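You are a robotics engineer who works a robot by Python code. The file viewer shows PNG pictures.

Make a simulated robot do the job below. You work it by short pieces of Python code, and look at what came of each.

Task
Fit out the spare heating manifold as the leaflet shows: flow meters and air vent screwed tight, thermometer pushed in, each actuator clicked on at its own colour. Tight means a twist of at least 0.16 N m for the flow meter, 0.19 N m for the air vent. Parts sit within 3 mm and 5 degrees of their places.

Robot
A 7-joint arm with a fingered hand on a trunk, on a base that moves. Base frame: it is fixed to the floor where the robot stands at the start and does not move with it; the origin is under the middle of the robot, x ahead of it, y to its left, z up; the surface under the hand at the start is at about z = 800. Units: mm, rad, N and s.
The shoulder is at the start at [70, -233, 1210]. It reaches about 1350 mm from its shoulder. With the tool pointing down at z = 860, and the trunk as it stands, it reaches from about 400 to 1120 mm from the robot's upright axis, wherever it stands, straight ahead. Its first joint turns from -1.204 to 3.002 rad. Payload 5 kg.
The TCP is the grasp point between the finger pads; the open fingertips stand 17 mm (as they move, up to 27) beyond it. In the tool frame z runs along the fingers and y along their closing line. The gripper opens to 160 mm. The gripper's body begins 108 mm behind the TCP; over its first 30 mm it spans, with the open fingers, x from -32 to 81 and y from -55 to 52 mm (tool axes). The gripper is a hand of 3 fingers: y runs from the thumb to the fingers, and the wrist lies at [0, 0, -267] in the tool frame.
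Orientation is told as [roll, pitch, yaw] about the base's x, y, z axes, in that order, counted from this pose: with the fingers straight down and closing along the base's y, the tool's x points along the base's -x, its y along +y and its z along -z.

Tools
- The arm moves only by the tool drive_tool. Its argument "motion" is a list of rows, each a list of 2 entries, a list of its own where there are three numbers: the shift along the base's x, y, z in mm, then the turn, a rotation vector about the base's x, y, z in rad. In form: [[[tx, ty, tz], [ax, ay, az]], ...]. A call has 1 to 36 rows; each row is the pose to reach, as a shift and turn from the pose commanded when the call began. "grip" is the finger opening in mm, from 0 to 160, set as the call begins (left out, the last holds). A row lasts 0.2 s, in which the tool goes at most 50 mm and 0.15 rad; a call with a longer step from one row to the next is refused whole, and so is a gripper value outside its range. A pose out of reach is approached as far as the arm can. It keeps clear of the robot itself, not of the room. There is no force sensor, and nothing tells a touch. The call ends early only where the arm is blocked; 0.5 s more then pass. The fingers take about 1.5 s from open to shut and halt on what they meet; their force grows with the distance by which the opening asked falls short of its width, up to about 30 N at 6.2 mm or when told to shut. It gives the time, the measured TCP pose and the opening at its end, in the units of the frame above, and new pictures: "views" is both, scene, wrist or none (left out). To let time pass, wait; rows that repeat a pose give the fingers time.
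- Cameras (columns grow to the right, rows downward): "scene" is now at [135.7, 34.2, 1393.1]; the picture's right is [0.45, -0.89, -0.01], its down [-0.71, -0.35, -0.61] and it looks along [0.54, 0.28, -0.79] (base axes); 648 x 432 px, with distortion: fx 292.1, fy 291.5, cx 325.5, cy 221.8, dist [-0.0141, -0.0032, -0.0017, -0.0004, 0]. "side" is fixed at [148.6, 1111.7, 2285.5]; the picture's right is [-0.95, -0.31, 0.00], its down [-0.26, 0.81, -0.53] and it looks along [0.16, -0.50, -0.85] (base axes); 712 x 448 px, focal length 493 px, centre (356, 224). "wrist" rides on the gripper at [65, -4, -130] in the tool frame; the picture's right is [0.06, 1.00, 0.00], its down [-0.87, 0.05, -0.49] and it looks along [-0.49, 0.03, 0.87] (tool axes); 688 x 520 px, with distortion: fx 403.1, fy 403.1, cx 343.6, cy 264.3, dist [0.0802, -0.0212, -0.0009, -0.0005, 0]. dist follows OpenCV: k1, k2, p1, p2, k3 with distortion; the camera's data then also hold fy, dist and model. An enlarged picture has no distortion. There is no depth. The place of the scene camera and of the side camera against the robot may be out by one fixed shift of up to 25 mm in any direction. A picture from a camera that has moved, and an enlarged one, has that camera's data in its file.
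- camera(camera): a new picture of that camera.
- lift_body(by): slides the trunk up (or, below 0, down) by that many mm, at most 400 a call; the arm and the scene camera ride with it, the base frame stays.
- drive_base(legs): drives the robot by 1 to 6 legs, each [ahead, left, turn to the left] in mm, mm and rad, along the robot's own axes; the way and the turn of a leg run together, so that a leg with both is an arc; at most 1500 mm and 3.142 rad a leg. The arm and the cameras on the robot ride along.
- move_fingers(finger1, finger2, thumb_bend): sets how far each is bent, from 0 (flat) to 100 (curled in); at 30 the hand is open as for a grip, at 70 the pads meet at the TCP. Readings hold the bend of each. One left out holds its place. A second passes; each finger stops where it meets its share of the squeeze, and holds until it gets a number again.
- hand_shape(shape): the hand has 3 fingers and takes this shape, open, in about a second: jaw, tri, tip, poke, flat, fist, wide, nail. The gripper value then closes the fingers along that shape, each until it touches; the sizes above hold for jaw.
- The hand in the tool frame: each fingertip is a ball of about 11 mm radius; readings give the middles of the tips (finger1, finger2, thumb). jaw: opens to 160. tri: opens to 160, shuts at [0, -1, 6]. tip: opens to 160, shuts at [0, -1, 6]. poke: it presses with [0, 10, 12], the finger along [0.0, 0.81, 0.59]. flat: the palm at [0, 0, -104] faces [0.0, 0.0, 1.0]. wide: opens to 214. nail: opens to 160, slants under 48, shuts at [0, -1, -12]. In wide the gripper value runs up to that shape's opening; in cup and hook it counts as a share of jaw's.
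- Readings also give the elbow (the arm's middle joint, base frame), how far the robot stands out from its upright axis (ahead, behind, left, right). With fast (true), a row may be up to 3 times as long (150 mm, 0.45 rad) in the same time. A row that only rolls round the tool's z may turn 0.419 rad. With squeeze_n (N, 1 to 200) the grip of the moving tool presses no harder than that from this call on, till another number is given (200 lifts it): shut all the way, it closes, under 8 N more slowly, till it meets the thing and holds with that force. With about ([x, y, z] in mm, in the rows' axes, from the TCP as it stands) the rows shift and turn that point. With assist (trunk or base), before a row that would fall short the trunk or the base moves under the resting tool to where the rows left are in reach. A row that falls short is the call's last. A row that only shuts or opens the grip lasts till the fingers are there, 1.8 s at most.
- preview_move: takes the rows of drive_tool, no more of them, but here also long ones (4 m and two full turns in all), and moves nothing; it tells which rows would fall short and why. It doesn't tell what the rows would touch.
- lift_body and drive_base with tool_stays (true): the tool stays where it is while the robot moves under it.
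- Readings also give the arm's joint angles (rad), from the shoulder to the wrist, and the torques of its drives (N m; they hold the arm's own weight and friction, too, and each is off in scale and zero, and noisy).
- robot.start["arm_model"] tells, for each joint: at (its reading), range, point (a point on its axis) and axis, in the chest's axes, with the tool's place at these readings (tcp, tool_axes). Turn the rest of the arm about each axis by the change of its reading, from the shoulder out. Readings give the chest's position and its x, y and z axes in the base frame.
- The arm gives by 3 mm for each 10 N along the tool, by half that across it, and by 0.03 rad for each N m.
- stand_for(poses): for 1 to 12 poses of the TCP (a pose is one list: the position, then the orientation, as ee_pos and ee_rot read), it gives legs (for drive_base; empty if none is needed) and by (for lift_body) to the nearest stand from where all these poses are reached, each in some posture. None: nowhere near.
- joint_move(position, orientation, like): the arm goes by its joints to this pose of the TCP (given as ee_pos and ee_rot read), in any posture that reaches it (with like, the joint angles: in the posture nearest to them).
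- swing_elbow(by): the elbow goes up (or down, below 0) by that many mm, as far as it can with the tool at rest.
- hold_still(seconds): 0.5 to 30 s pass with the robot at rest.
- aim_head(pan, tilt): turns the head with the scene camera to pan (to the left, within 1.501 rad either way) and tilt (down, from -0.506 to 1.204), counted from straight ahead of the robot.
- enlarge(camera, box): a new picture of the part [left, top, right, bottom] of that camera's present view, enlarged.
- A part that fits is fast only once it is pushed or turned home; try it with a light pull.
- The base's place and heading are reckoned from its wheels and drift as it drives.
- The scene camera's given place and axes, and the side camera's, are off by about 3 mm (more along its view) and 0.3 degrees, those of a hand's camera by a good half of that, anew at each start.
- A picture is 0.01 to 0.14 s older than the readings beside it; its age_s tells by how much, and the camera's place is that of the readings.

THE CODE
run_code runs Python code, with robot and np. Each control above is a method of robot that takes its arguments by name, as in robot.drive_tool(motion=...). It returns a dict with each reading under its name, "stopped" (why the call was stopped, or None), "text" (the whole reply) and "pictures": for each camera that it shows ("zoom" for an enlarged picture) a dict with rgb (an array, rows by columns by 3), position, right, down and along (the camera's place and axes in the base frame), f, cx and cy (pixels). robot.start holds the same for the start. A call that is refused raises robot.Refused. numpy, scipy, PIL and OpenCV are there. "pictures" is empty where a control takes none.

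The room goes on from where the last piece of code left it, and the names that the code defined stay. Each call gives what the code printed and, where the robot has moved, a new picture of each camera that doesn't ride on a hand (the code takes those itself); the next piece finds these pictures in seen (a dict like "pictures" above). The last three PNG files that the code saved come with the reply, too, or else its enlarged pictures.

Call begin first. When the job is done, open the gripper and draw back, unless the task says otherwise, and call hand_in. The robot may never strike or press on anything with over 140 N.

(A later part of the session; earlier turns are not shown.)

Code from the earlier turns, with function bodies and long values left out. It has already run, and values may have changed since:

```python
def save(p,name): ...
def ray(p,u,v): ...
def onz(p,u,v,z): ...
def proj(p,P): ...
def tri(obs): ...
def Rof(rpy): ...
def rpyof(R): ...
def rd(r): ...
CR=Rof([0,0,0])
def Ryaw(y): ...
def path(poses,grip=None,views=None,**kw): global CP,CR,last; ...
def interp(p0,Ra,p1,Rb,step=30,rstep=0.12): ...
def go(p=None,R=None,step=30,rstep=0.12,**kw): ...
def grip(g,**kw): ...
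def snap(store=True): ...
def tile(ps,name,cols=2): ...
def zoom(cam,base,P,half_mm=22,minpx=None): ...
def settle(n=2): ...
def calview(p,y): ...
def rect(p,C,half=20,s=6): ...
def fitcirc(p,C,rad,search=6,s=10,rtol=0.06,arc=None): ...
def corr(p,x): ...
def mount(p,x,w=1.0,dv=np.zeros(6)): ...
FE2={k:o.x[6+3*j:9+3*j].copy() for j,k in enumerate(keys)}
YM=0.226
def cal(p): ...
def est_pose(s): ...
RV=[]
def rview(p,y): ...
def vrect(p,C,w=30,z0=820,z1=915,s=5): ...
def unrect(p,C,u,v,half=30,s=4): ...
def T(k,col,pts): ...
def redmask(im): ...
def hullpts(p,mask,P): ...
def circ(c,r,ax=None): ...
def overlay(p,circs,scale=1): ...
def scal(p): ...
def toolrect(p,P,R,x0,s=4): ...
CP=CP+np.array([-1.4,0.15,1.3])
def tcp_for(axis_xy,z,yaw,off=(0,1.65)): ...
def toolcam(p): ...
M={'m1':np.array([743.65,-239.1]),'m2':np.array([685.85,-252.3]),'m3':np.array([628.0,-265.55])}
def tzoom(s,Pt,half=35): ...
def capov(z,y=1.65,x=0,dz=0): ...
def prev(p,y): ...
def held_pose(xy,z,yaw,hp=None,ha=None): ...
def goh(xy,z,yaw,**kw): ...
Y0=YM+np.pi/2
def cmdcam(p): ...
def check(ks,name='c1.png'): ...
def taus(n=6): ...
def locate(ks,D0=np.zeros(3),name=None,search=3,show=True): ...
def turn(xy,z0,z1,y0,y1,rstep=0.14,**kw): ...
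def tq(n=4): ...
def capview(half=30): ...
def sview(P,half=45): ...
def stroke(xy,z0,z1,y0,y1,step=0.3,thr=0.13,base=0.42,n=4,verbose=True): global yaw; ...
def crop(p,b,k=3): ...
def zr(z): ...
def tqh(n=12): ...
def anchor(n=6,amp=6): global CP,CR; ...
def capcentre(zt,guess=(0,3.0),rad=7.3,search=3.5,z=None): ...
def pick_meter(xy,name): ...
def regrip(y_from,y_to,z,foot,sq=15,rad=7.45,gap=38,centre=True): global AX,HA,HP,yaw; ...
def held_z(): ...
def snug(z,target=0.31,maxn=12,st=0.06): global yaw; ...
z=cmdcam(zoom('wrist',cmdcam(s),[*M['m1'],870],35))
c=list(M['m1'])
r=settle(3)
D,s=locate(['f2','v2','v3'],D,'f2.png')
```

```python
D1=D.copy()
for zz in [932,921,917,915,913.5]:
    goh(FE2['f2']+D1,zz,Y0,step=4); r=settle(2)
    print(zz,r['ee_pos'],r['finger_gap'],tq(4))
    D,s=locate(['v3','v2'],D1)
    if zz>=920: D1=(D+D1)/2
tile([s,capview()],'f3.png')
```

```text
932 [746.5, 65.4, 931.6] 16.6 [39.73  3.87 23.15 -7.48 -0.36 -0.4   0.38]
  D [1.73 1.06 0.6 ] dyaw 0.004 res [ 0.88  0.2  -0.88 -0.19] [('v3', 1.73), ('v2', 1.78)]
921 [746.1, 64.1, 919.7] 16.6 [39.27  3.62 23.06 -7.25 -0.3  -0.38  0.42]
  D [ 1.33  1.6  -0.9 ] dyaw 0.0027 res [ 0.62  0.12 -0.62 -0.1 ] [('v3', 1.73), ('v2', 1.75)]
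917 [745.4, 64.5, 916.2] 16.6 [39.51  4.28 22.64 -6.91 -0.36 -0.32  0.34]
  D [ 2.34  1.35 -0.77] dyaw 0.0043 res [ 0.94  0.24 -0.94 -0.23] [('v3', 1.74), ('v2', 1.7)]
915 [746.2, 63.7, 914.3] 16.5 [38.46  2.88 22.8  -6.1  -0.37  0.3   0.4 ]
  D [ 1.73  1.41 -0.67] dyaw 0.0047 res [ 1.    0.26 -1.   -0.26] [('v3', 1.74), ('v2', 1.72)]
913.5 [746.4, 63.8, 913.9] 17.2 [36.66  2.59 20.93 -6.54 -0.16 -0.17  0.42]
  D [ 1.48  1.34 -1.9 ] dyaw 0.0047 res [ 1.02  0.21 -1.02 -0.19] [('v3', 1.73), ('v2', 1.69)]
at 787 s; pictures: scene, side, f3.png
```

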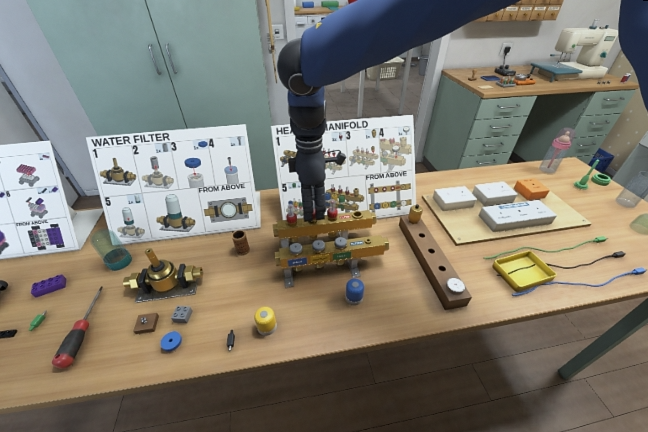

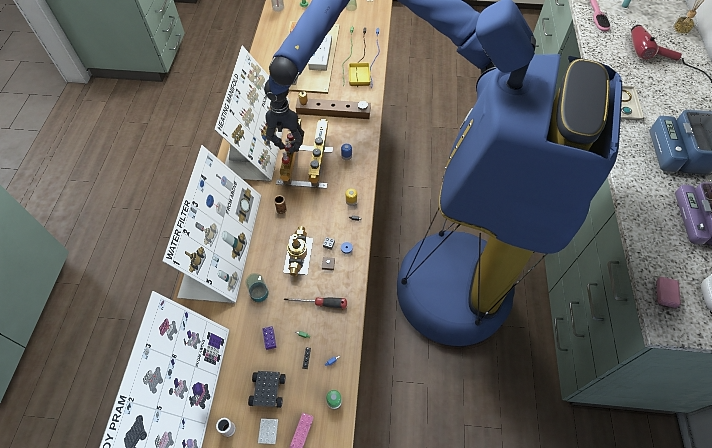

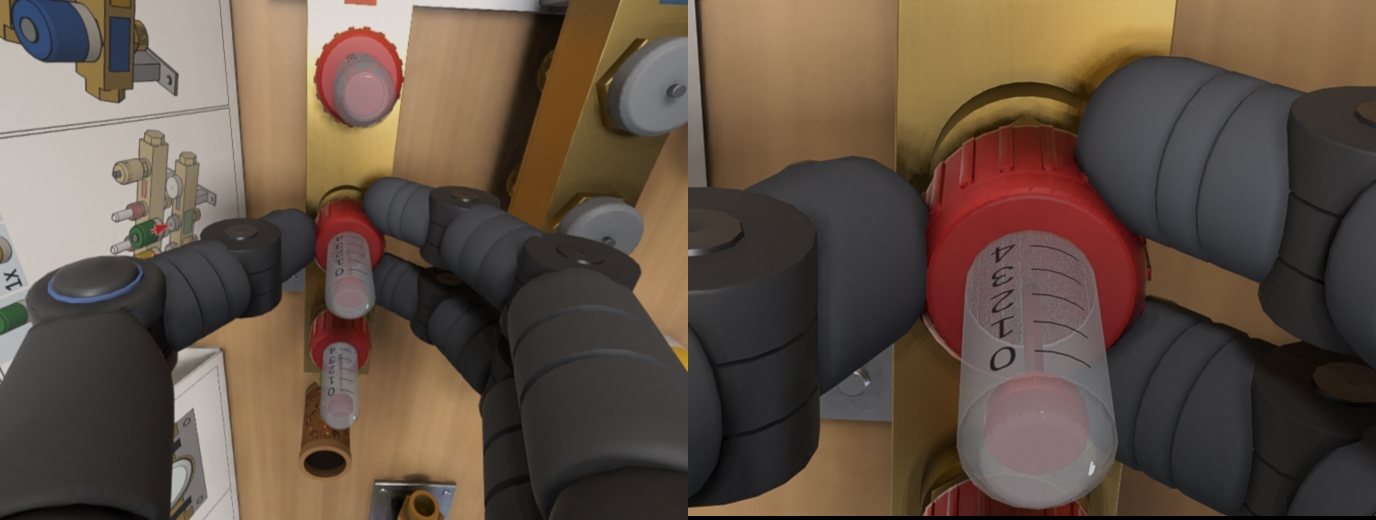

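```python
AX=(FE2['f2']+[1.6,1.35,0])[:2];yaw=Y0
stroke(AX,913.5,913.3,Y0,Y0-0.5,step=0.25);TOT=0.5
sA=snap(False);vA=sview(FE2['f2']+[0,0,25],50)
g=regrip(yaw,Y0+0.5,914,915.6)
sB=snap(False);vB=sview(FE2['f2']+[0,0,25],50)
tile([sA,vA,sB,vB],'f4.png')
```

```text
1.55 [745.9, 64.1, 914.6] -0.001 17.3 [37.54  3.64 19.88 -5.56 -1.3   0.06  0.43]
1.3 [745.5, 63.4, 914.2] -0.006 17.2 [36.62  1.26 21.02 -5.06 -0.27 -0.1   0.42]
 regrip: seen [-0.43  3.   -0.9 ] 7.54 shift [-0.29  0.32] pos err [-0.83  1.04  0.4 ]
at 796 s; pictures: scene, side, f4.png
```

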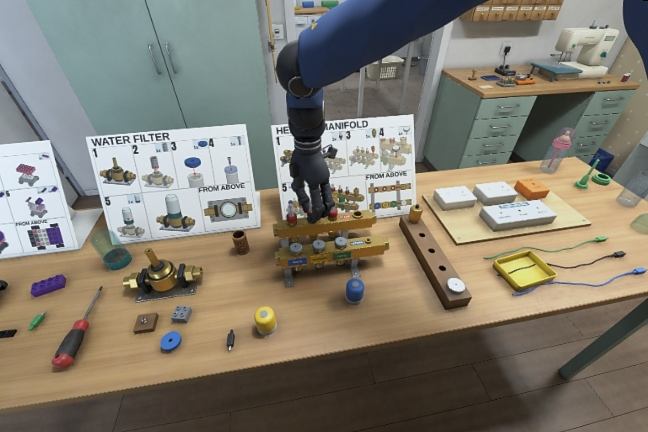

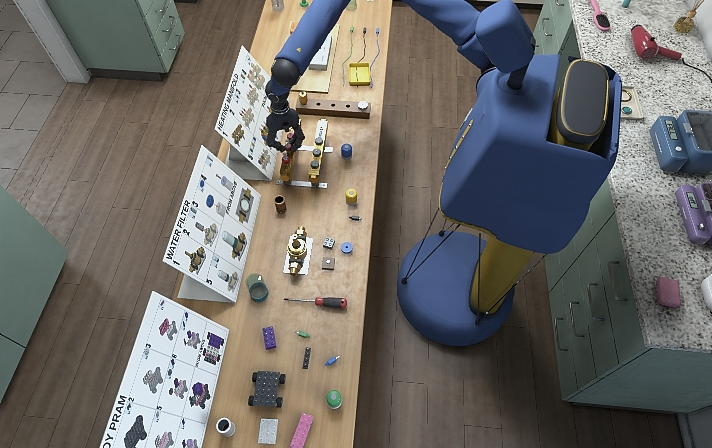

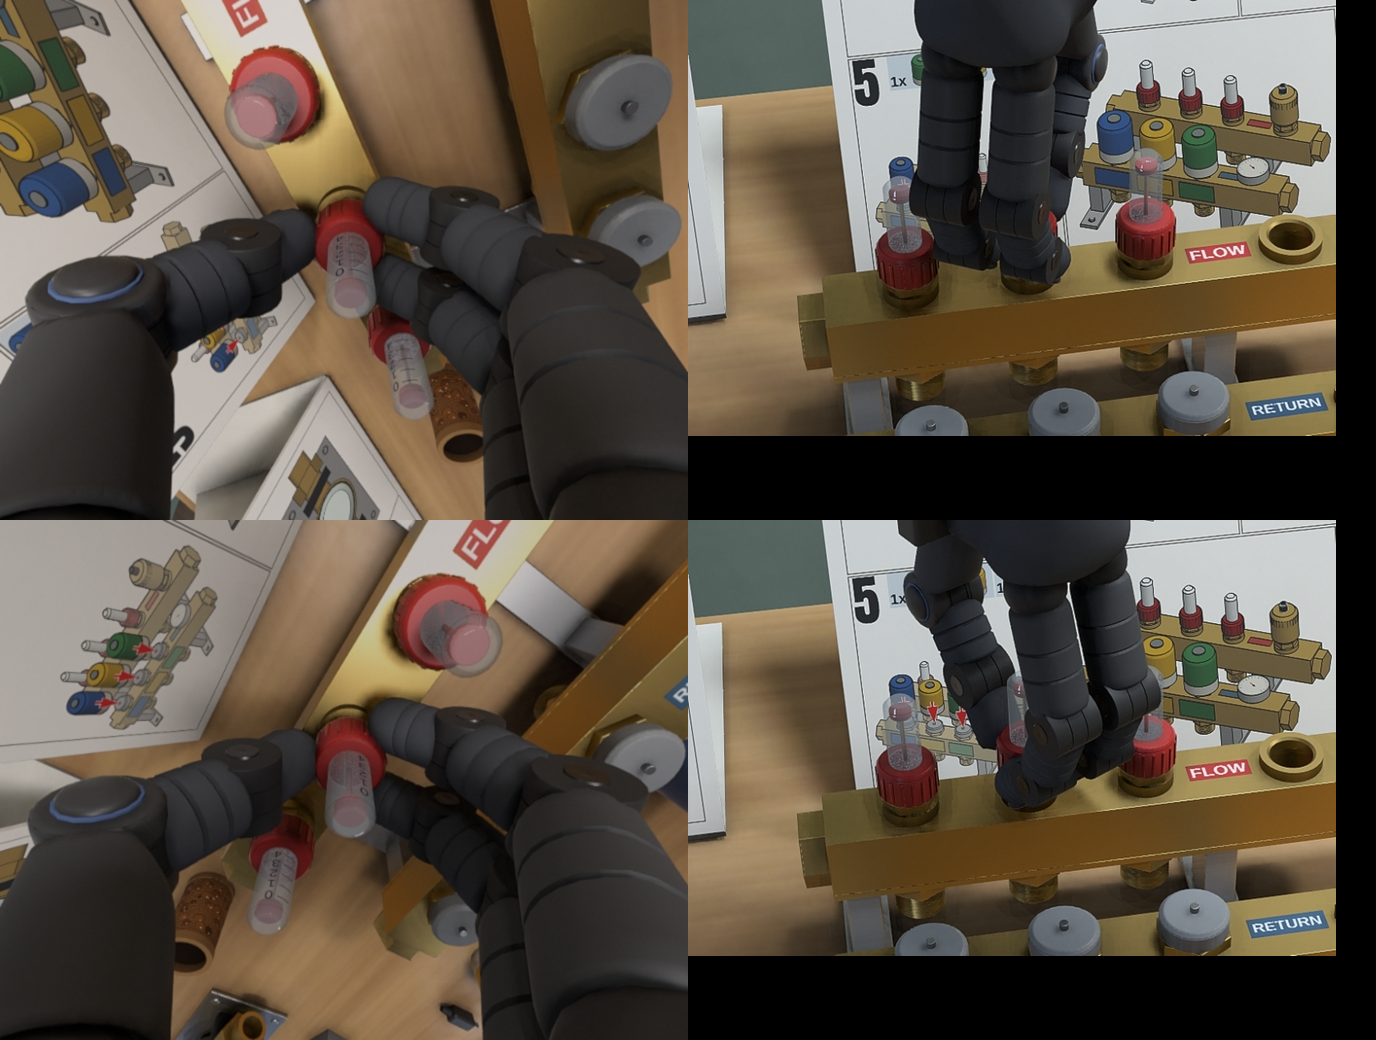

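```python
A=0.57
def short(n,thr=0.13):
    global TOT
    for k in range(n):
        rem=max(0,4-TOT/6.283);z=910.3+rem
        if yaw<Y0: regrip(yaw,Y0+A,z,911.7+rem)
        y0=yaw
        hit=stroke(AX,held_z(),z-0.7,y0,Y0-A,step=1.2 if TOT<23 else 0.3,n=3,thr=thr);TOT+=y0-yaw
        print('TOT',round(TOT,2),hit)
        if hit: return True
short(9)
grip(38);turn(AX,held_z(),914,yaw,Y0+0.5);yaw=Y0+0.5;settle(2)
vC=sview(FE2['f2']+[0,0,25],50)
tile([crop(vB,(160,120,520,320),2),crop(vC,(160,120,520,320),2)],'f5.png',1)
```

```text
1.23 [747.0, 64.4, 913.1] -0.005 15.5 [39.09  3.63 22.15 -5.92 -1.6  -0.11  0.47]
TOT 1.57 False
 regrip: seen [-0.6   2.96 -0.7 ] 7.53 shift [-0.4   0.45] pos err [-0.68 -0.51  0.25]
1.23 [746.3, 63.8, 912.4] -0.006 17.7 [38.89  1.83 23.38 -5.   -0.6   0.25  0.43]
TOT 2.71 False
 regrip: seen [-0.85  2.32 -0.7 ] 7.55 shift [-0.13  1.08] pos err [-1.68 -0.21 -0.67]
1.23 [747.3, 64.3, 912.4] -0.004 17.5 [39.6   2.04 24.18 -5.92 -0.23 -0.01  0.41]
TOT 3.85 False
 regrip: seen [ 0.15  3.75 -0.7 ] 7.4 shift [-0.42 -0.64] pos err [ 0.4   0.64 -1.89]
1.23 [746.0, 63.7, 912.1] -0.005 17.0 [40.92  2.27 25.65 -5.75 -0.52  0.33  0.46]
TOT 4.99 False
 regrip: seen [ 0.16  2.38 -0.7 ] 7.37 shift [0.55 0.33] pos err [-0.45 -0.68 -0.11]
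1.23 [746.0, 64.5, 912.8] -0.005 17.2 [38.94  2.6  23.37 -5.96 -1.07  0.3   0.42]
TOT 6.13 False
 regrip: seen [-0.65  2.6  -0.7 ] 7.4 shift [-0.19  0.74] pos err [-0.65 -0.18 -0.92]
1.23 [746.9, 64.2, 912.1] -0.005 18.2 [38.93  3.25 22.36 -4.53 -2.02  0.75  0.44]
TOT 7.27 False
 regrip: seen [-0.67  2.61 -0.7 ] 7.55 shift [-0.2   0.75] pos err [ 0.56  0.78 -0.54]
1.23 [747.7, 64.9, 912.0] -0.008 17.1 [39.99  3.12 24.34 -4.98 -1.3   0.48  0.37]
TOT 8.41 False
 regrip: seen [-0.1   3.27 -0.7 ] 7.39 shift [-0.26 -0.12] pos err [ 0.78 -0.37  0.54]
1.23 [745.7, 64.4, 911.9] -0.005 16.9 [39.11  2.19 24.93 -5.62 -0.66  0.46  0.48]
TOT 9.55 False
 regrip: seen [ 0.6   2.99 -0.7 ] 7.4 shift [ 0.43 -0.42] pos err [-1.02  0.63 -0.18]
1.23 [747.1, 63.9, 911.3] -0.006 16.8 [38.84  2.2  23.98 -4.82 -0.57  0.58  0.48]
TOT 10.69 False
at 874 s; pictures: scene, side, f5.png
```

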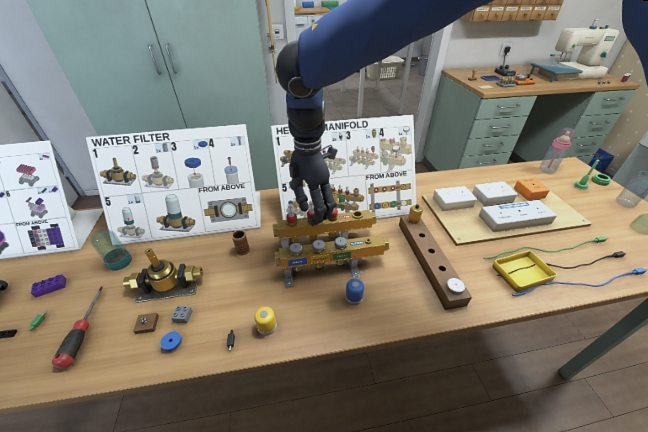

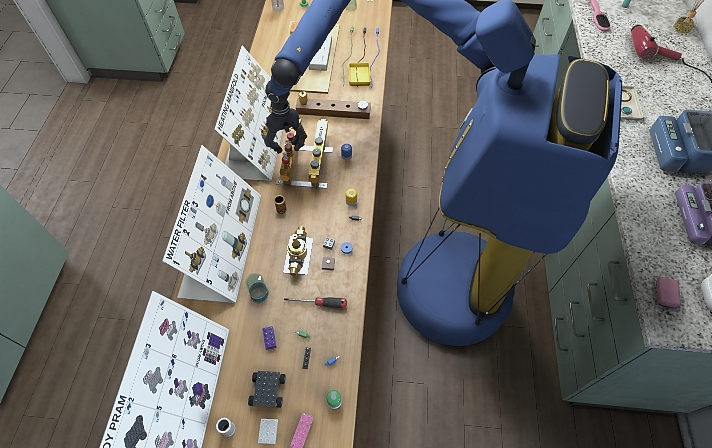

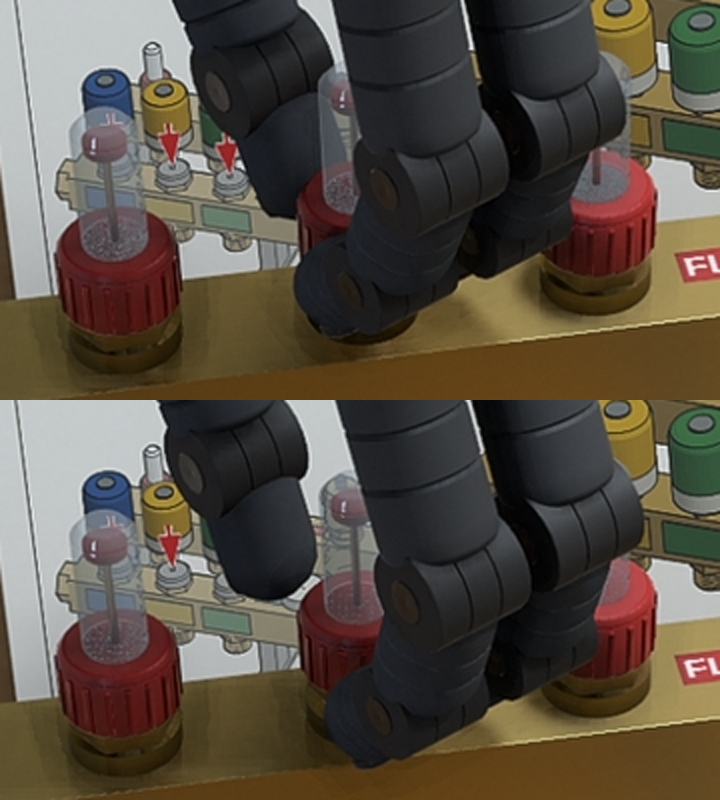

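```python
yaw=Y0+0.5
rem=4-TOT/6.283
regrip(yaw,Y0+A,910.3+rem,911.7+rem)
hit=short(15);print(hit,TOT,yaw)
save(capview(),'f6.png')
```

```text
regrip: seen [ 0.74  3.24 -0.7 ] 7.4 shift [ 0.37 -0.69] pos err [-0.02  0.83 -1.4 ]
1.23 [748.2, 63.8, 909.6] -0.006 16.9 [39.14  0.58 26.85 -5.01  0.68  0.57  0.36]
TOT 11.83 False
 regrip: seen [ 0.35  3.4  -0.7 ] 7.4 shift [-0.03 -0.53] pos err [ 0.86  0.64 -2.52]
1.23 [745.8, 63.3, 910.7] -0.007 17.6 [39.57  4.37 22.8  -6.25 -1.59 -0.02  0.4 ]
TOT 12.97 False
 regrip: seen [ 0.09  3.61 -0.7 ] 7.4 shift [-0.36 -0.5 ] pos err [ 0.86  0.14 -2.04]
1.23 [746.5, 64.5, 910.8] -0.005 17.6 [39.44  3.09 22.77 -5.21 -1.88  0.69  0.34]
TOT 14.11 False
 regrip: seen [-0.85  2.81 -0.7 ] 7.39 shift [-0.48  0.73] pos err [ 0.06 -0.66 -1.55]
1.23 [746.4, 63.1, 909.8] -0.003 15.9 [38.5   0.81 25.72 -4.61  0.14  0.59  0.43]
TOT 15.25 False
 regrip: seen [ 0.63  2.92 -0.7 ] 7.51 shift [ 0.51 -0.38] pos err [ 0.05 -0.49 -0.37]
1.23 [747.0, 64.1, 909.7] -0.008 14.0 [39.8   3.4  23.87 -3.88 -2.53  1.1   0.47]
TOT 16.39 False
 regrip: seen [ 0.02  2.92 -0.7 ] 7.53 shift [0.07 0.04] pos err [ 0.35 -1.29 -0.79]
1.23 [748.2, 63.0, 909.6] -0.005 16.6 [39.45  1.83 25.05 -5.19 -0.42  0.5   0.43]
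TOT 17.53 False
 regrip: seen [ 0.7   3.48 -0.7 ] 7.39 shift [ 0.16 -0.83] pos err [-0.85  0.01 -1.51]
1.23 [745.5, 63.8, 909.9] -0.008 16.4 [40.95  3.41 26.47 -6.53 -1.07  0.27  0.49]
TOT 18.67 False
 regrip: seen [ 0.17  2.87 -0.7 ] 7.53 shift [ 0.21 -0.03] pos err [-0.35  0.8  -2.33]
1.23 [747.8, 63.2, 910.5] -0.002 14.7 [39.49  3.96 22.26 -4.68 -2.27  0.75  0.38]
TOT 19.81 False
 regrip: seen [ 0.09  3.07 -0.7 ] 7.38 shift [ 0.01 -0.11] pos err [-0.65  0.8  -1.45]
1.23 [746.8, 63.0, 909.1] -0.007 17.3 [39.81  2.48 25.02 -4.49 -0.76  0.46  0.51]
TOT 20.95 False
 regrip: seen [ 0.31  2.75 -0.7 ] 7.39 shift [ 0.39 -0.04] pos err [-0.65  0.3  -0.37]
1.23 [745.8, 64.8, 908.7] -0.007 16.1 [39.04  4.98 20.67 -4.91 -3.39  0.42  0.48]
TOT 22.09 False
 regrip: seen [-0.52  2.91 -0.7 ] 7.53 shift [-0.3   0.43] pos err [-0.75 -1.   -0.48]
1.23 [746.1, 64.9, 908.8] -0.003 16.4 [40.76  3.3  24.81 -5.49 -0.93  0.24  0.39]
TOT 23.23 False
 regrip: seen [ 0.5   3.11 -0.7 ] 7.51 shift [ 0.28 -0.43] pos err [-0.15 -0.3  -0.3 ]
2.08 [745.7, 66.7, 909.1] -0.002 14.2 [40.32  4.54 22.78 -6.49 -0.75 -0.08  0.45]
1.8 [745.8, 67.1, 909.9] -0.001 14.1 [39.11  4.65 20.43 -5.83 -2.21  0.34  0.39]
1.51 [746.3, 64.4, 909.3] -0.002 14.2 [39.31  4.58 21.1  -5.27 -2.31  0.43  0.43]
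1.23 [747.3, 63.2, 908.6] -0.005 14.2 [39.37  4.13 21.23 -5.02 -2.93  0.46  0.38]
TOT 24.37 False
 regrip: seen [ 0.23  3.22 -0.7 ] 7.49 shift [ 0.01 -0.32] pos err [ 0.25  1.4  -2.02]
2.08 [745.8, 66.7, 909.0] -0.005 16.6 [39.3   2.95 22.98 -6.75  0.13 -0.2   0.44]
1.8 [746.7, 66.5, 909.6] 0.002 16.6 [40.5   3.57 25.37 -6.7  -0.13 -0.28  0.42]
1.51 [747.0, 63.9, 908.6] 0.007 16.7 [39.1   2.67 24.58 -6.24 -0.13 -0.07  0.57]
TOT 25.23 True
True 25.225000000000005 1.5117963267948966
at 993 s; pictures: scene, side, f6.png
```

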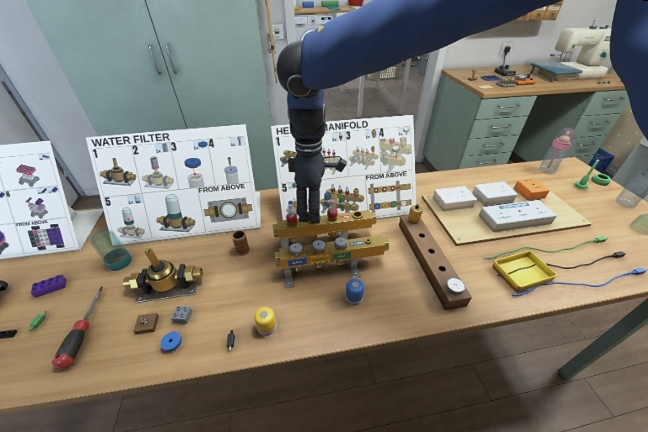

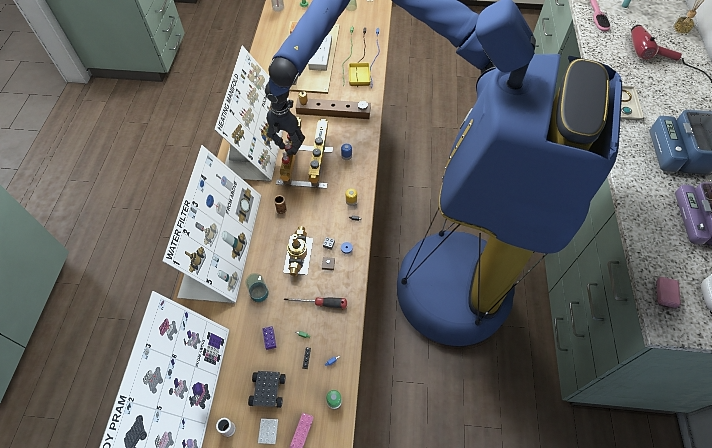

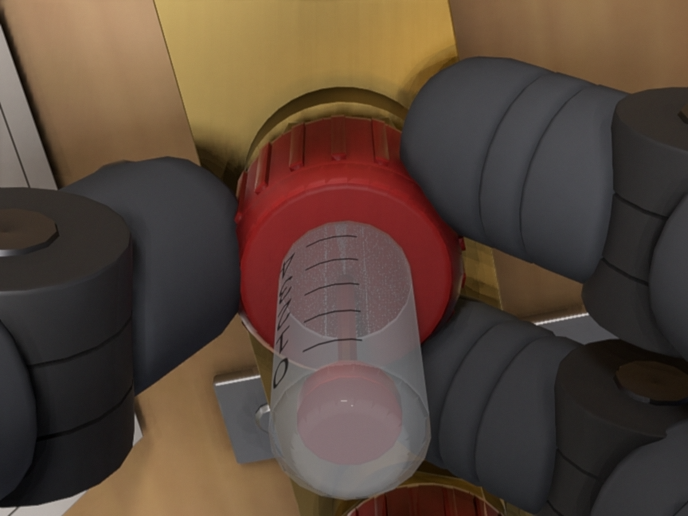

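```python
regrip(yaw,Y0+0.4,910.3,911.7,sq=20)
ims=snug(910.3,maxn=12)
tile(ims,'f7.png')
```

```text
regrip: seen [-0.11  2.56 -0.7 ] 7.4 shift [0.29 0.35] pos err [-0.98 -0.51 -0.8 ]
2.137 0.116 16.4 [40.6   4.99 23.57 -6.69 -0.72 -0.07  0.54]
2.077 0.159 16.5 [41.59  6.87 22.94 -7.2  -1.75 -0.14  0.58]
2.017 0.208 16.4 [43.47  5.79 26.6  -8.53 -0.48 -0.35  0.63]
1.957 0.161 16.0 [41.76  5.15 25.13 -7.12 -1.17  0.19  0.58]
1.897 0.206 15.9 [42.32  4.58 26.36 -7.69 -0.36 -0.3   0.63]
1.837 0.176 15.7 [42.29  4.58 25.98 -7.53 -0.5  -0.24  0.6 ]
1.777 0.294 15.6 [42.39  3.34 27.23 -7.47  0.09 -0.17  0.71]
1.717 0.295 15.5 [41.88  2.89 28.64 -5.77  0.11  0.58  0.71]
1.657 0.336 15.5 [41.97  2.44 29.12 -6.16  0.46  0.51  0.76]
final 0.2841666666666666
at 1032 s; pictures: scene, side, f7.png
```

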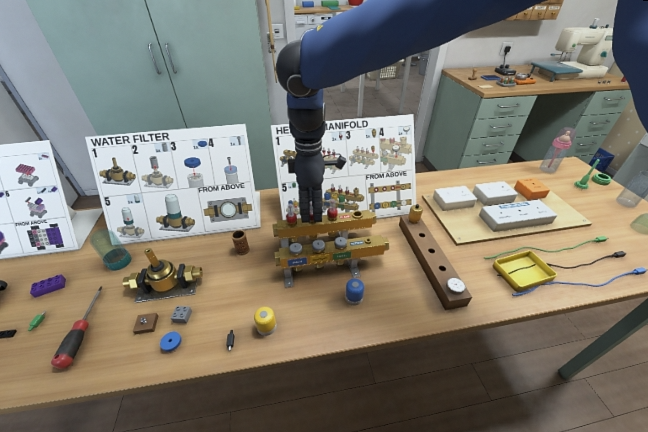

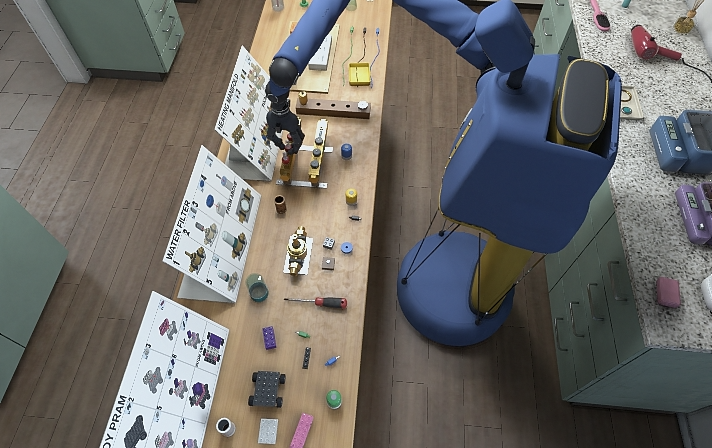

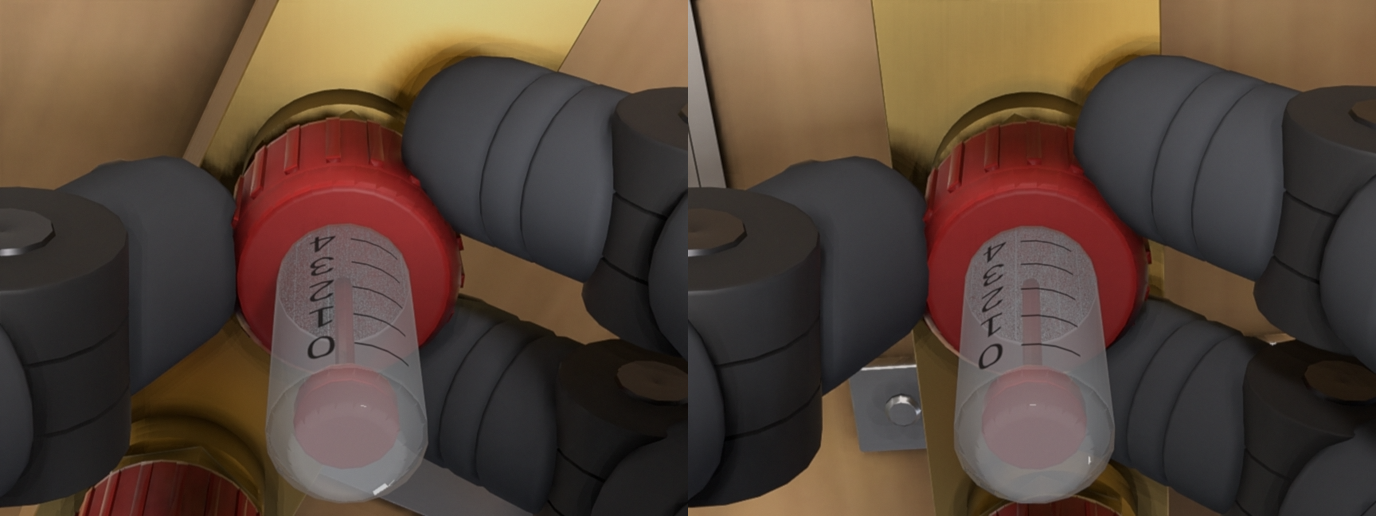

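```python
grip(38);settle(1);print('free',tq(8))
turn(AX,held_z(),held_z()+2,yaw,Y0)
go(CP+[0,0,80],step=15)
print('leaflet corner',tri([(RV[2][0],285,845-520),(RV[1][0],970-688,402),(RV[3][0],1275-688,684-520)]))
go([735,-100,1010],0.8)
anchor(6)
HP=np.array([0,2.3,0.]);HA=np.array([0,0,1.])
VT=np.array([800.9,-226.0])
goh(VT-[20,5],1000,YM)
goh(VT,935,YM,grip=46,step=15);r=settle(3);rd(r);print(CP)
s=snap(False); z=cmdcam(zoom('wrist',cmdcam(s),[*VT,880],35))
c=list(VT)
P,rr,q,vis=fitcirc(z,np.array(c+[888.8]),12.5,search=3.5,rtol=0.12);print(P-(c+[888.8]),rr)
tile([s,overlay(z,[circ(c+[850],16.7),circ(c+[884],16.7),circ(c+[889],12.5)]),vis],'f8.png')
```

```text
free [39.99  3.65 23.63 -6.6  -0.39 -0.33  0.4 ]
leaflet corner (array([ 879.42, -253.88,  805.34]), [1.82, 0.35, 2.17])
anchor [-0.82 -0.45 -2.22] [0.47 0.49 0.56] [-3.58  3.49 -3.  ]
t 1051.4 pos [802.8, -230.0, 935.8] rot [-0.001, 0.001, 0.221] gap 45.4 stopped None
  tips [[15.0, 32.9, 7.6], [-15.0, 33.8, 5.8], [0.0, -34.5, 5.2]] bend [59.0, 59.0, 59.0] q [2.063, 0.592, -2.154, 1.733, -1.218, 0.344, 0.862] tau [38.4, -8.67, 25.39, -5.5, -0.33, -0.3, 0.43]
[ 801.42 -228.24  935.  ]
[0.59 2.37 0.  ] 13.374243237543464
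at 1051 s; pictures: scene, side, f8.png
```

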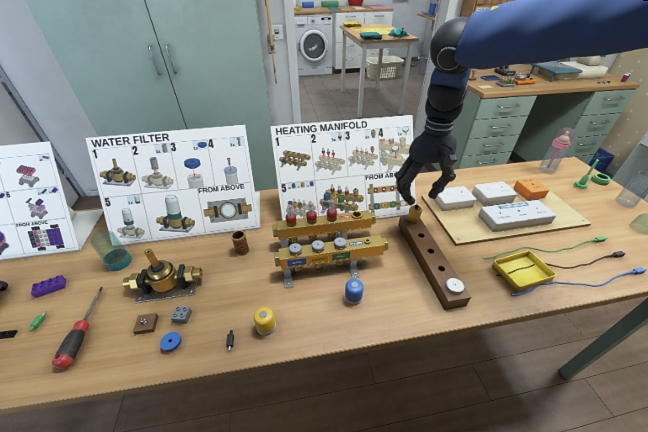

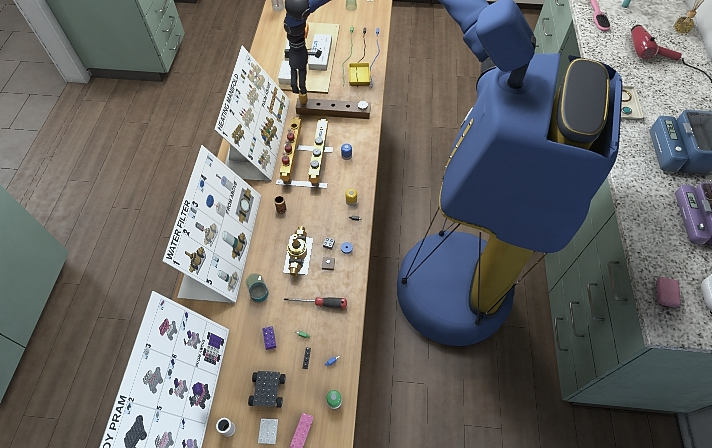

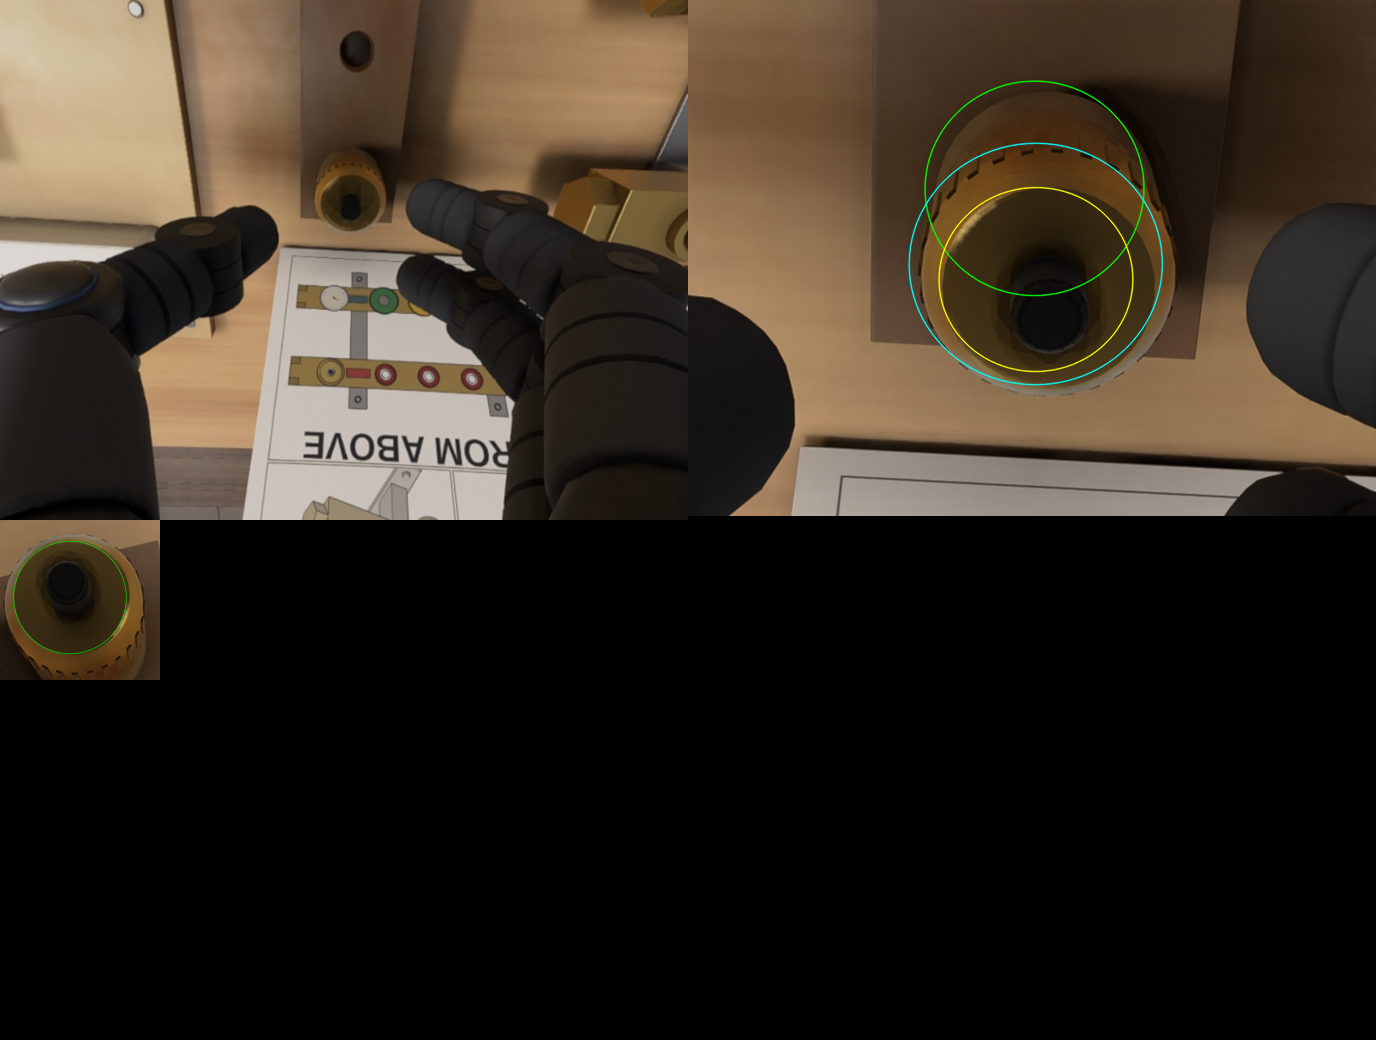

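```python
VT2=VT+[0.8,2.2]
goh(VT2,879,YM,step=12);r=settle(3);rd(r)
def ventfit(zt,name=None):
    z=capview(34)
    P,rr,q,vis=fitcirc(z,np.array([0,2.3,zt]),13.3,search=3,rtol=0.04)
    P2,r2,q,vis2=fitcirc(z,np.array([P[0],P[1],zt-10.5]),4.3,search=2,rtol=0.2)
    ov=overlay(z,[circ([0,2.3,zt+38.8],16.7),circ([0,2.3,zt+4.8],16.7),circ([0,2.3,zt],13.3),circ([0,2.3,zt-10.5],4.3)])
    ov[:160,:160]=vis;ov[160:320,:160]=vis2
    print('top',P,round(rr,2),'nipple',P2,round(r2,2));return P,P2,ov
P,P2,ov1=ventfit(879-888.8)
save({'rgb':ov1},'f9.png')
```

```text
t 1053.5 pos [803.0, -226.3, 878.5] rot [-0.001, 0.001, 0.221] gap 45.4 stopped None
  tips [[15.0, 32.9, 7.6], [-15.0, 33.8, 5.8], [0.0, -34.5, 5.2]] bend [59.0, 59.0, 59.0] q [1.997, 0.586, -2.171, 1.731, -1.168, 0.284, 0.876] tau [39.39, -7.49, 26.05, -5.1, -0.26, -0.37, 0.54]
top [-0.35  0.89 -9.8 ] 13.71 nipple [  0.97   0.83 -20.3 ] 4.72
at 1054 s; pictures: scene, side, f9.png
```

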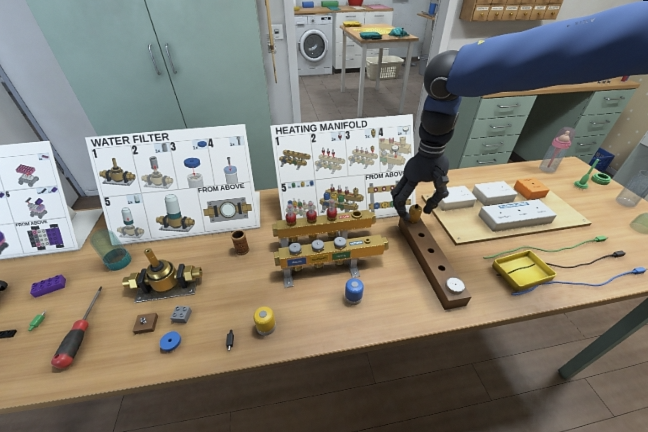

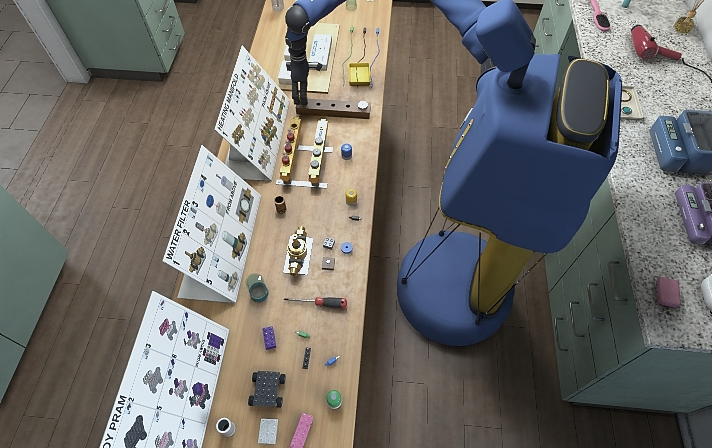

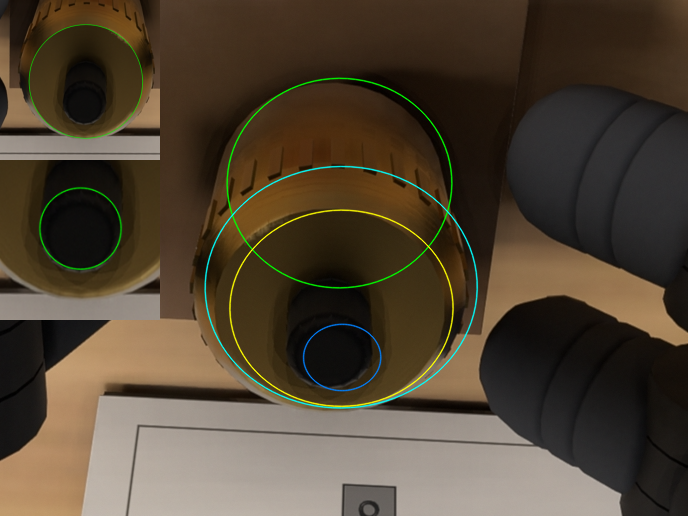

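```python
go(CP+CR@np.array([-0.2,-1.4,0]));settle(3)
P,P2,ov1=ventfit(-9.8)
r=grip(0,squeeze_n=15);r=settle(3);rd(r)
go(CP+[0,0,30],step=5);go(CP+[0,0,60],step=20);r=settle(2);rd(r)
P,P2,ov2=ventfit(-9.8)
go([700,-200,1060],YM)
go([560,-150,1200],-0.41); r=settle(3); rd(r)
sp=robot.aim_head(pan=-0.41,tilt=0.45)['pictures']['scene']
zA=zoom('scene',scal(sp),CP+[0,0,-12],45); PA=(CP.copy(),CR.copy())
go(None,-0.41+1.57); r=settle(3)
sp=robot.camera(camera='scene')['pictures']['scene']
zB=zoom('scene',scal(sp),CP+[0,0,-12],45); PB=(CP.copy(),CR.copy())
tile([ov1,ov2,vrect(scal(zA),PA[0],45,1130,1230,5),vrect(scal(zB),PB[0],45,1130,1230,5)],'g1.png')
```

```text
top [-0.33  1.86 -9.8 ] 13.67 nipple [  1.     1.77 -20.3 ] 4.7
t 1057.1 pos [803.1, -227.7, 878.5] rot [-0.001, 0.001, 0.221] gap 25.2 stopped None
  tips [[14.5, 22.0, 6.4], [-15.4, 22.5, 6.5], [-0.3, -24.3, 3.2]] bend [64.0, 64.0, 64.0] q [1.997, 0.588, -2.171, 1.731, -1.169, 0.284, 0.874] tau [39.75, -8.77, 25.54, -6.4, -0.29, -0.41, 0.36]
t 1060.2 pos [802.4, -227.8, 967.6] rot [0.0, -0.001, 0.221] gap 25.3 stopped None
  tips [[14.5, 22.0, 6.4], [-15.0, 21.7, 5.9], [-0.3, -24.3, 3.2]] bend [64.0, 64.0, 64.0] q [2.105, 0.59, -2.147, 1.73, -1.246, 0.384, 0.853] tau [38.38, -9.65, 26.06, -6.54, -0.34, -0.5, 0.24]
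top [-0.71  2.52 -9.8 ] 13.74 nipple [  0.62   2.56 -20.3 ] 4.73
t 1064.2 pos [560.4, -149.8, 1201.5] rot [-0.006, -0.001, -0.407] gap 25.3 stopped None
  tips [[14.5, 22.0, 6.4], [-15.0, 21.7, 5.9], [-0.3, -24.3, 3.2]] bend [65.0, 64.0, 64.0] q [2.576, 0.614, -2.023, 2.162, -1.281, 0.754, 1.878] tau [25.43, -12.68, 20.82, -10.12, -0.33, -0.38, 0.3]
at 1069 s; pictures: scene, side, g1.png
```

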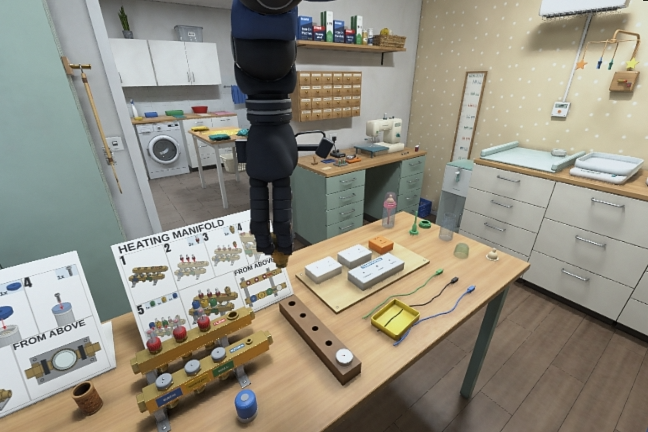

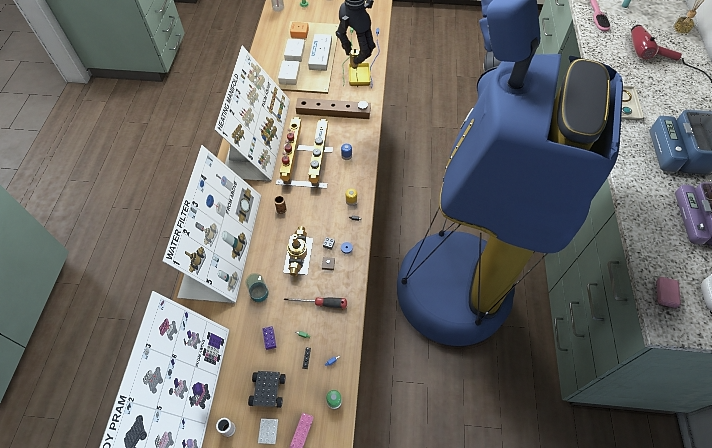

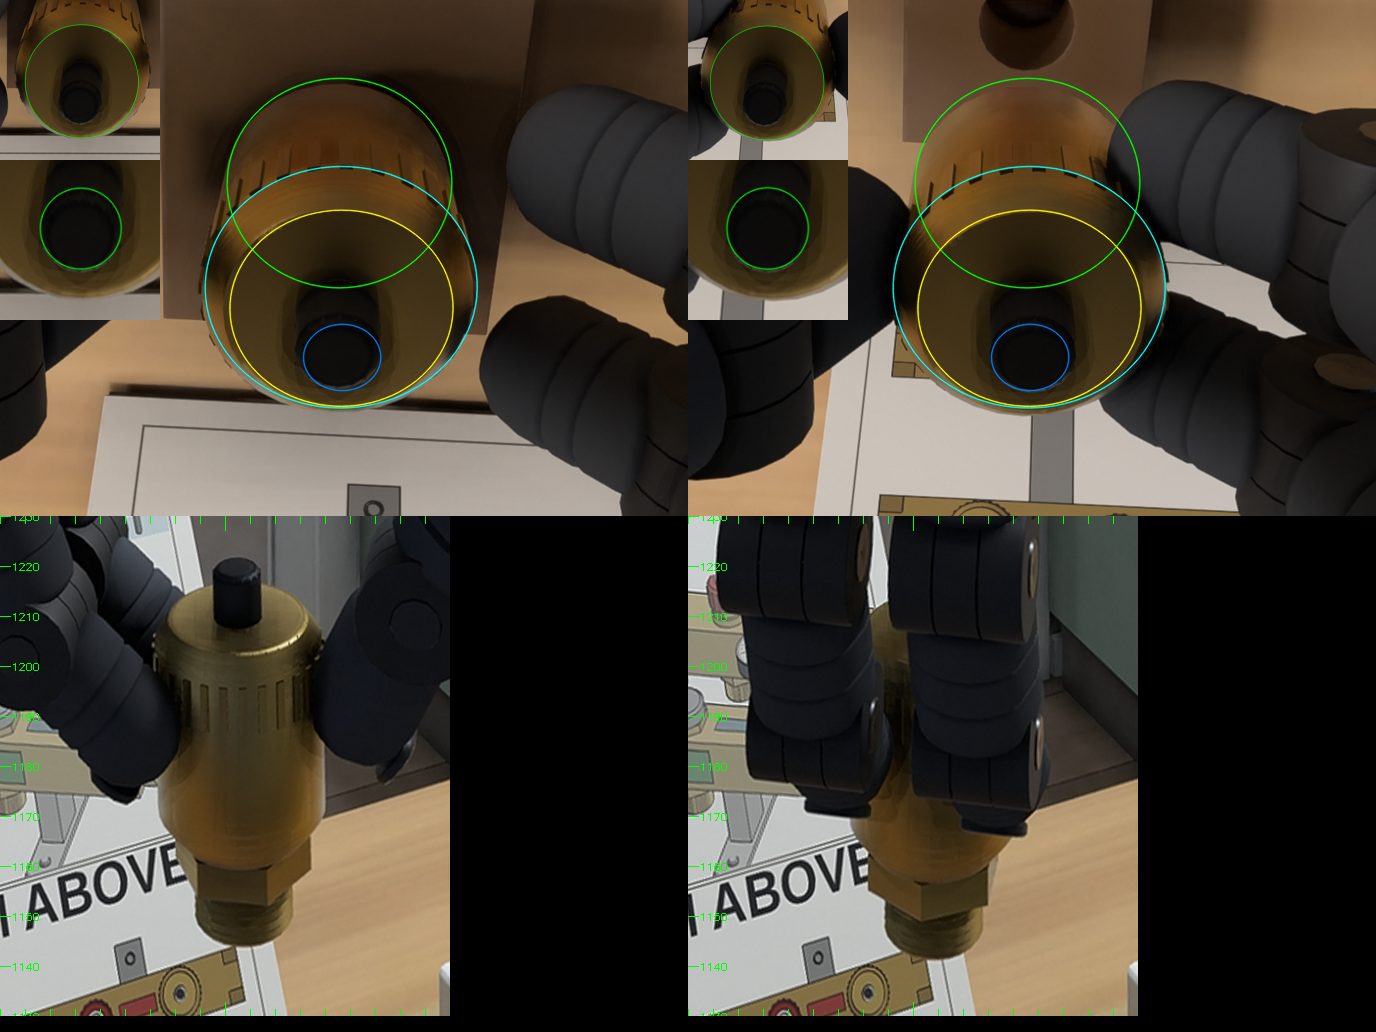

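```python
HP=np.array([-0.4,2.4,0.]);HA=np.array([0.005,-0.012,1.])
robot.aim_head(pan=0.0,tilt=0.72)
go([680,-100,1080],Y0)
goh(FE2['fv'],1030,Y0)
goh(FE2['fv']+[1.5,1,0],985,Y0,step=15);r=settle(2)
D,s=locate(['fv','th','v3'],[1.5,1,0],'g2.png')
goh(FE2['fv']+D,950,Y0,step=10);r=settle(3);rd(r)
D,s=locate(['th','v3'],D,'g3.png')
```

```text
D [ 1.29 -1.47 -2.14] dyaw 0.0105 res [-0.33  0.09  1.34  0.45 -4.39 -6.36] [('fv', 11.31), ('th', 4.45), ('v3', 1.81)]
t 1078.6 pos [774.3, -57.1, 951.5] rot [0.012, -0.005, 1.793] gap 24.5 stopped None
  tips [[14.6, 21.9, 5.6], [-15.0, 21.7, 5.9], [-0.5, -23.9, 4.5]] bend [65.0, 64.0, 64.0] q [2.152, 0.316, -2.229, 1.763, -1.023, 0.464, -0.407] tau [39.75, -1.62, 23.17, -7.56, -0.4, -0.06, 0.38]
  D [ 0.34 -1.4  -2.42] dyaw -0.0007 res [-0.06 -0.02  0.12  0.05] [('th', 4.51), ('v3', 1.67)]
at 1079 s; pictures: scene, side, g2.png, g3.png
```

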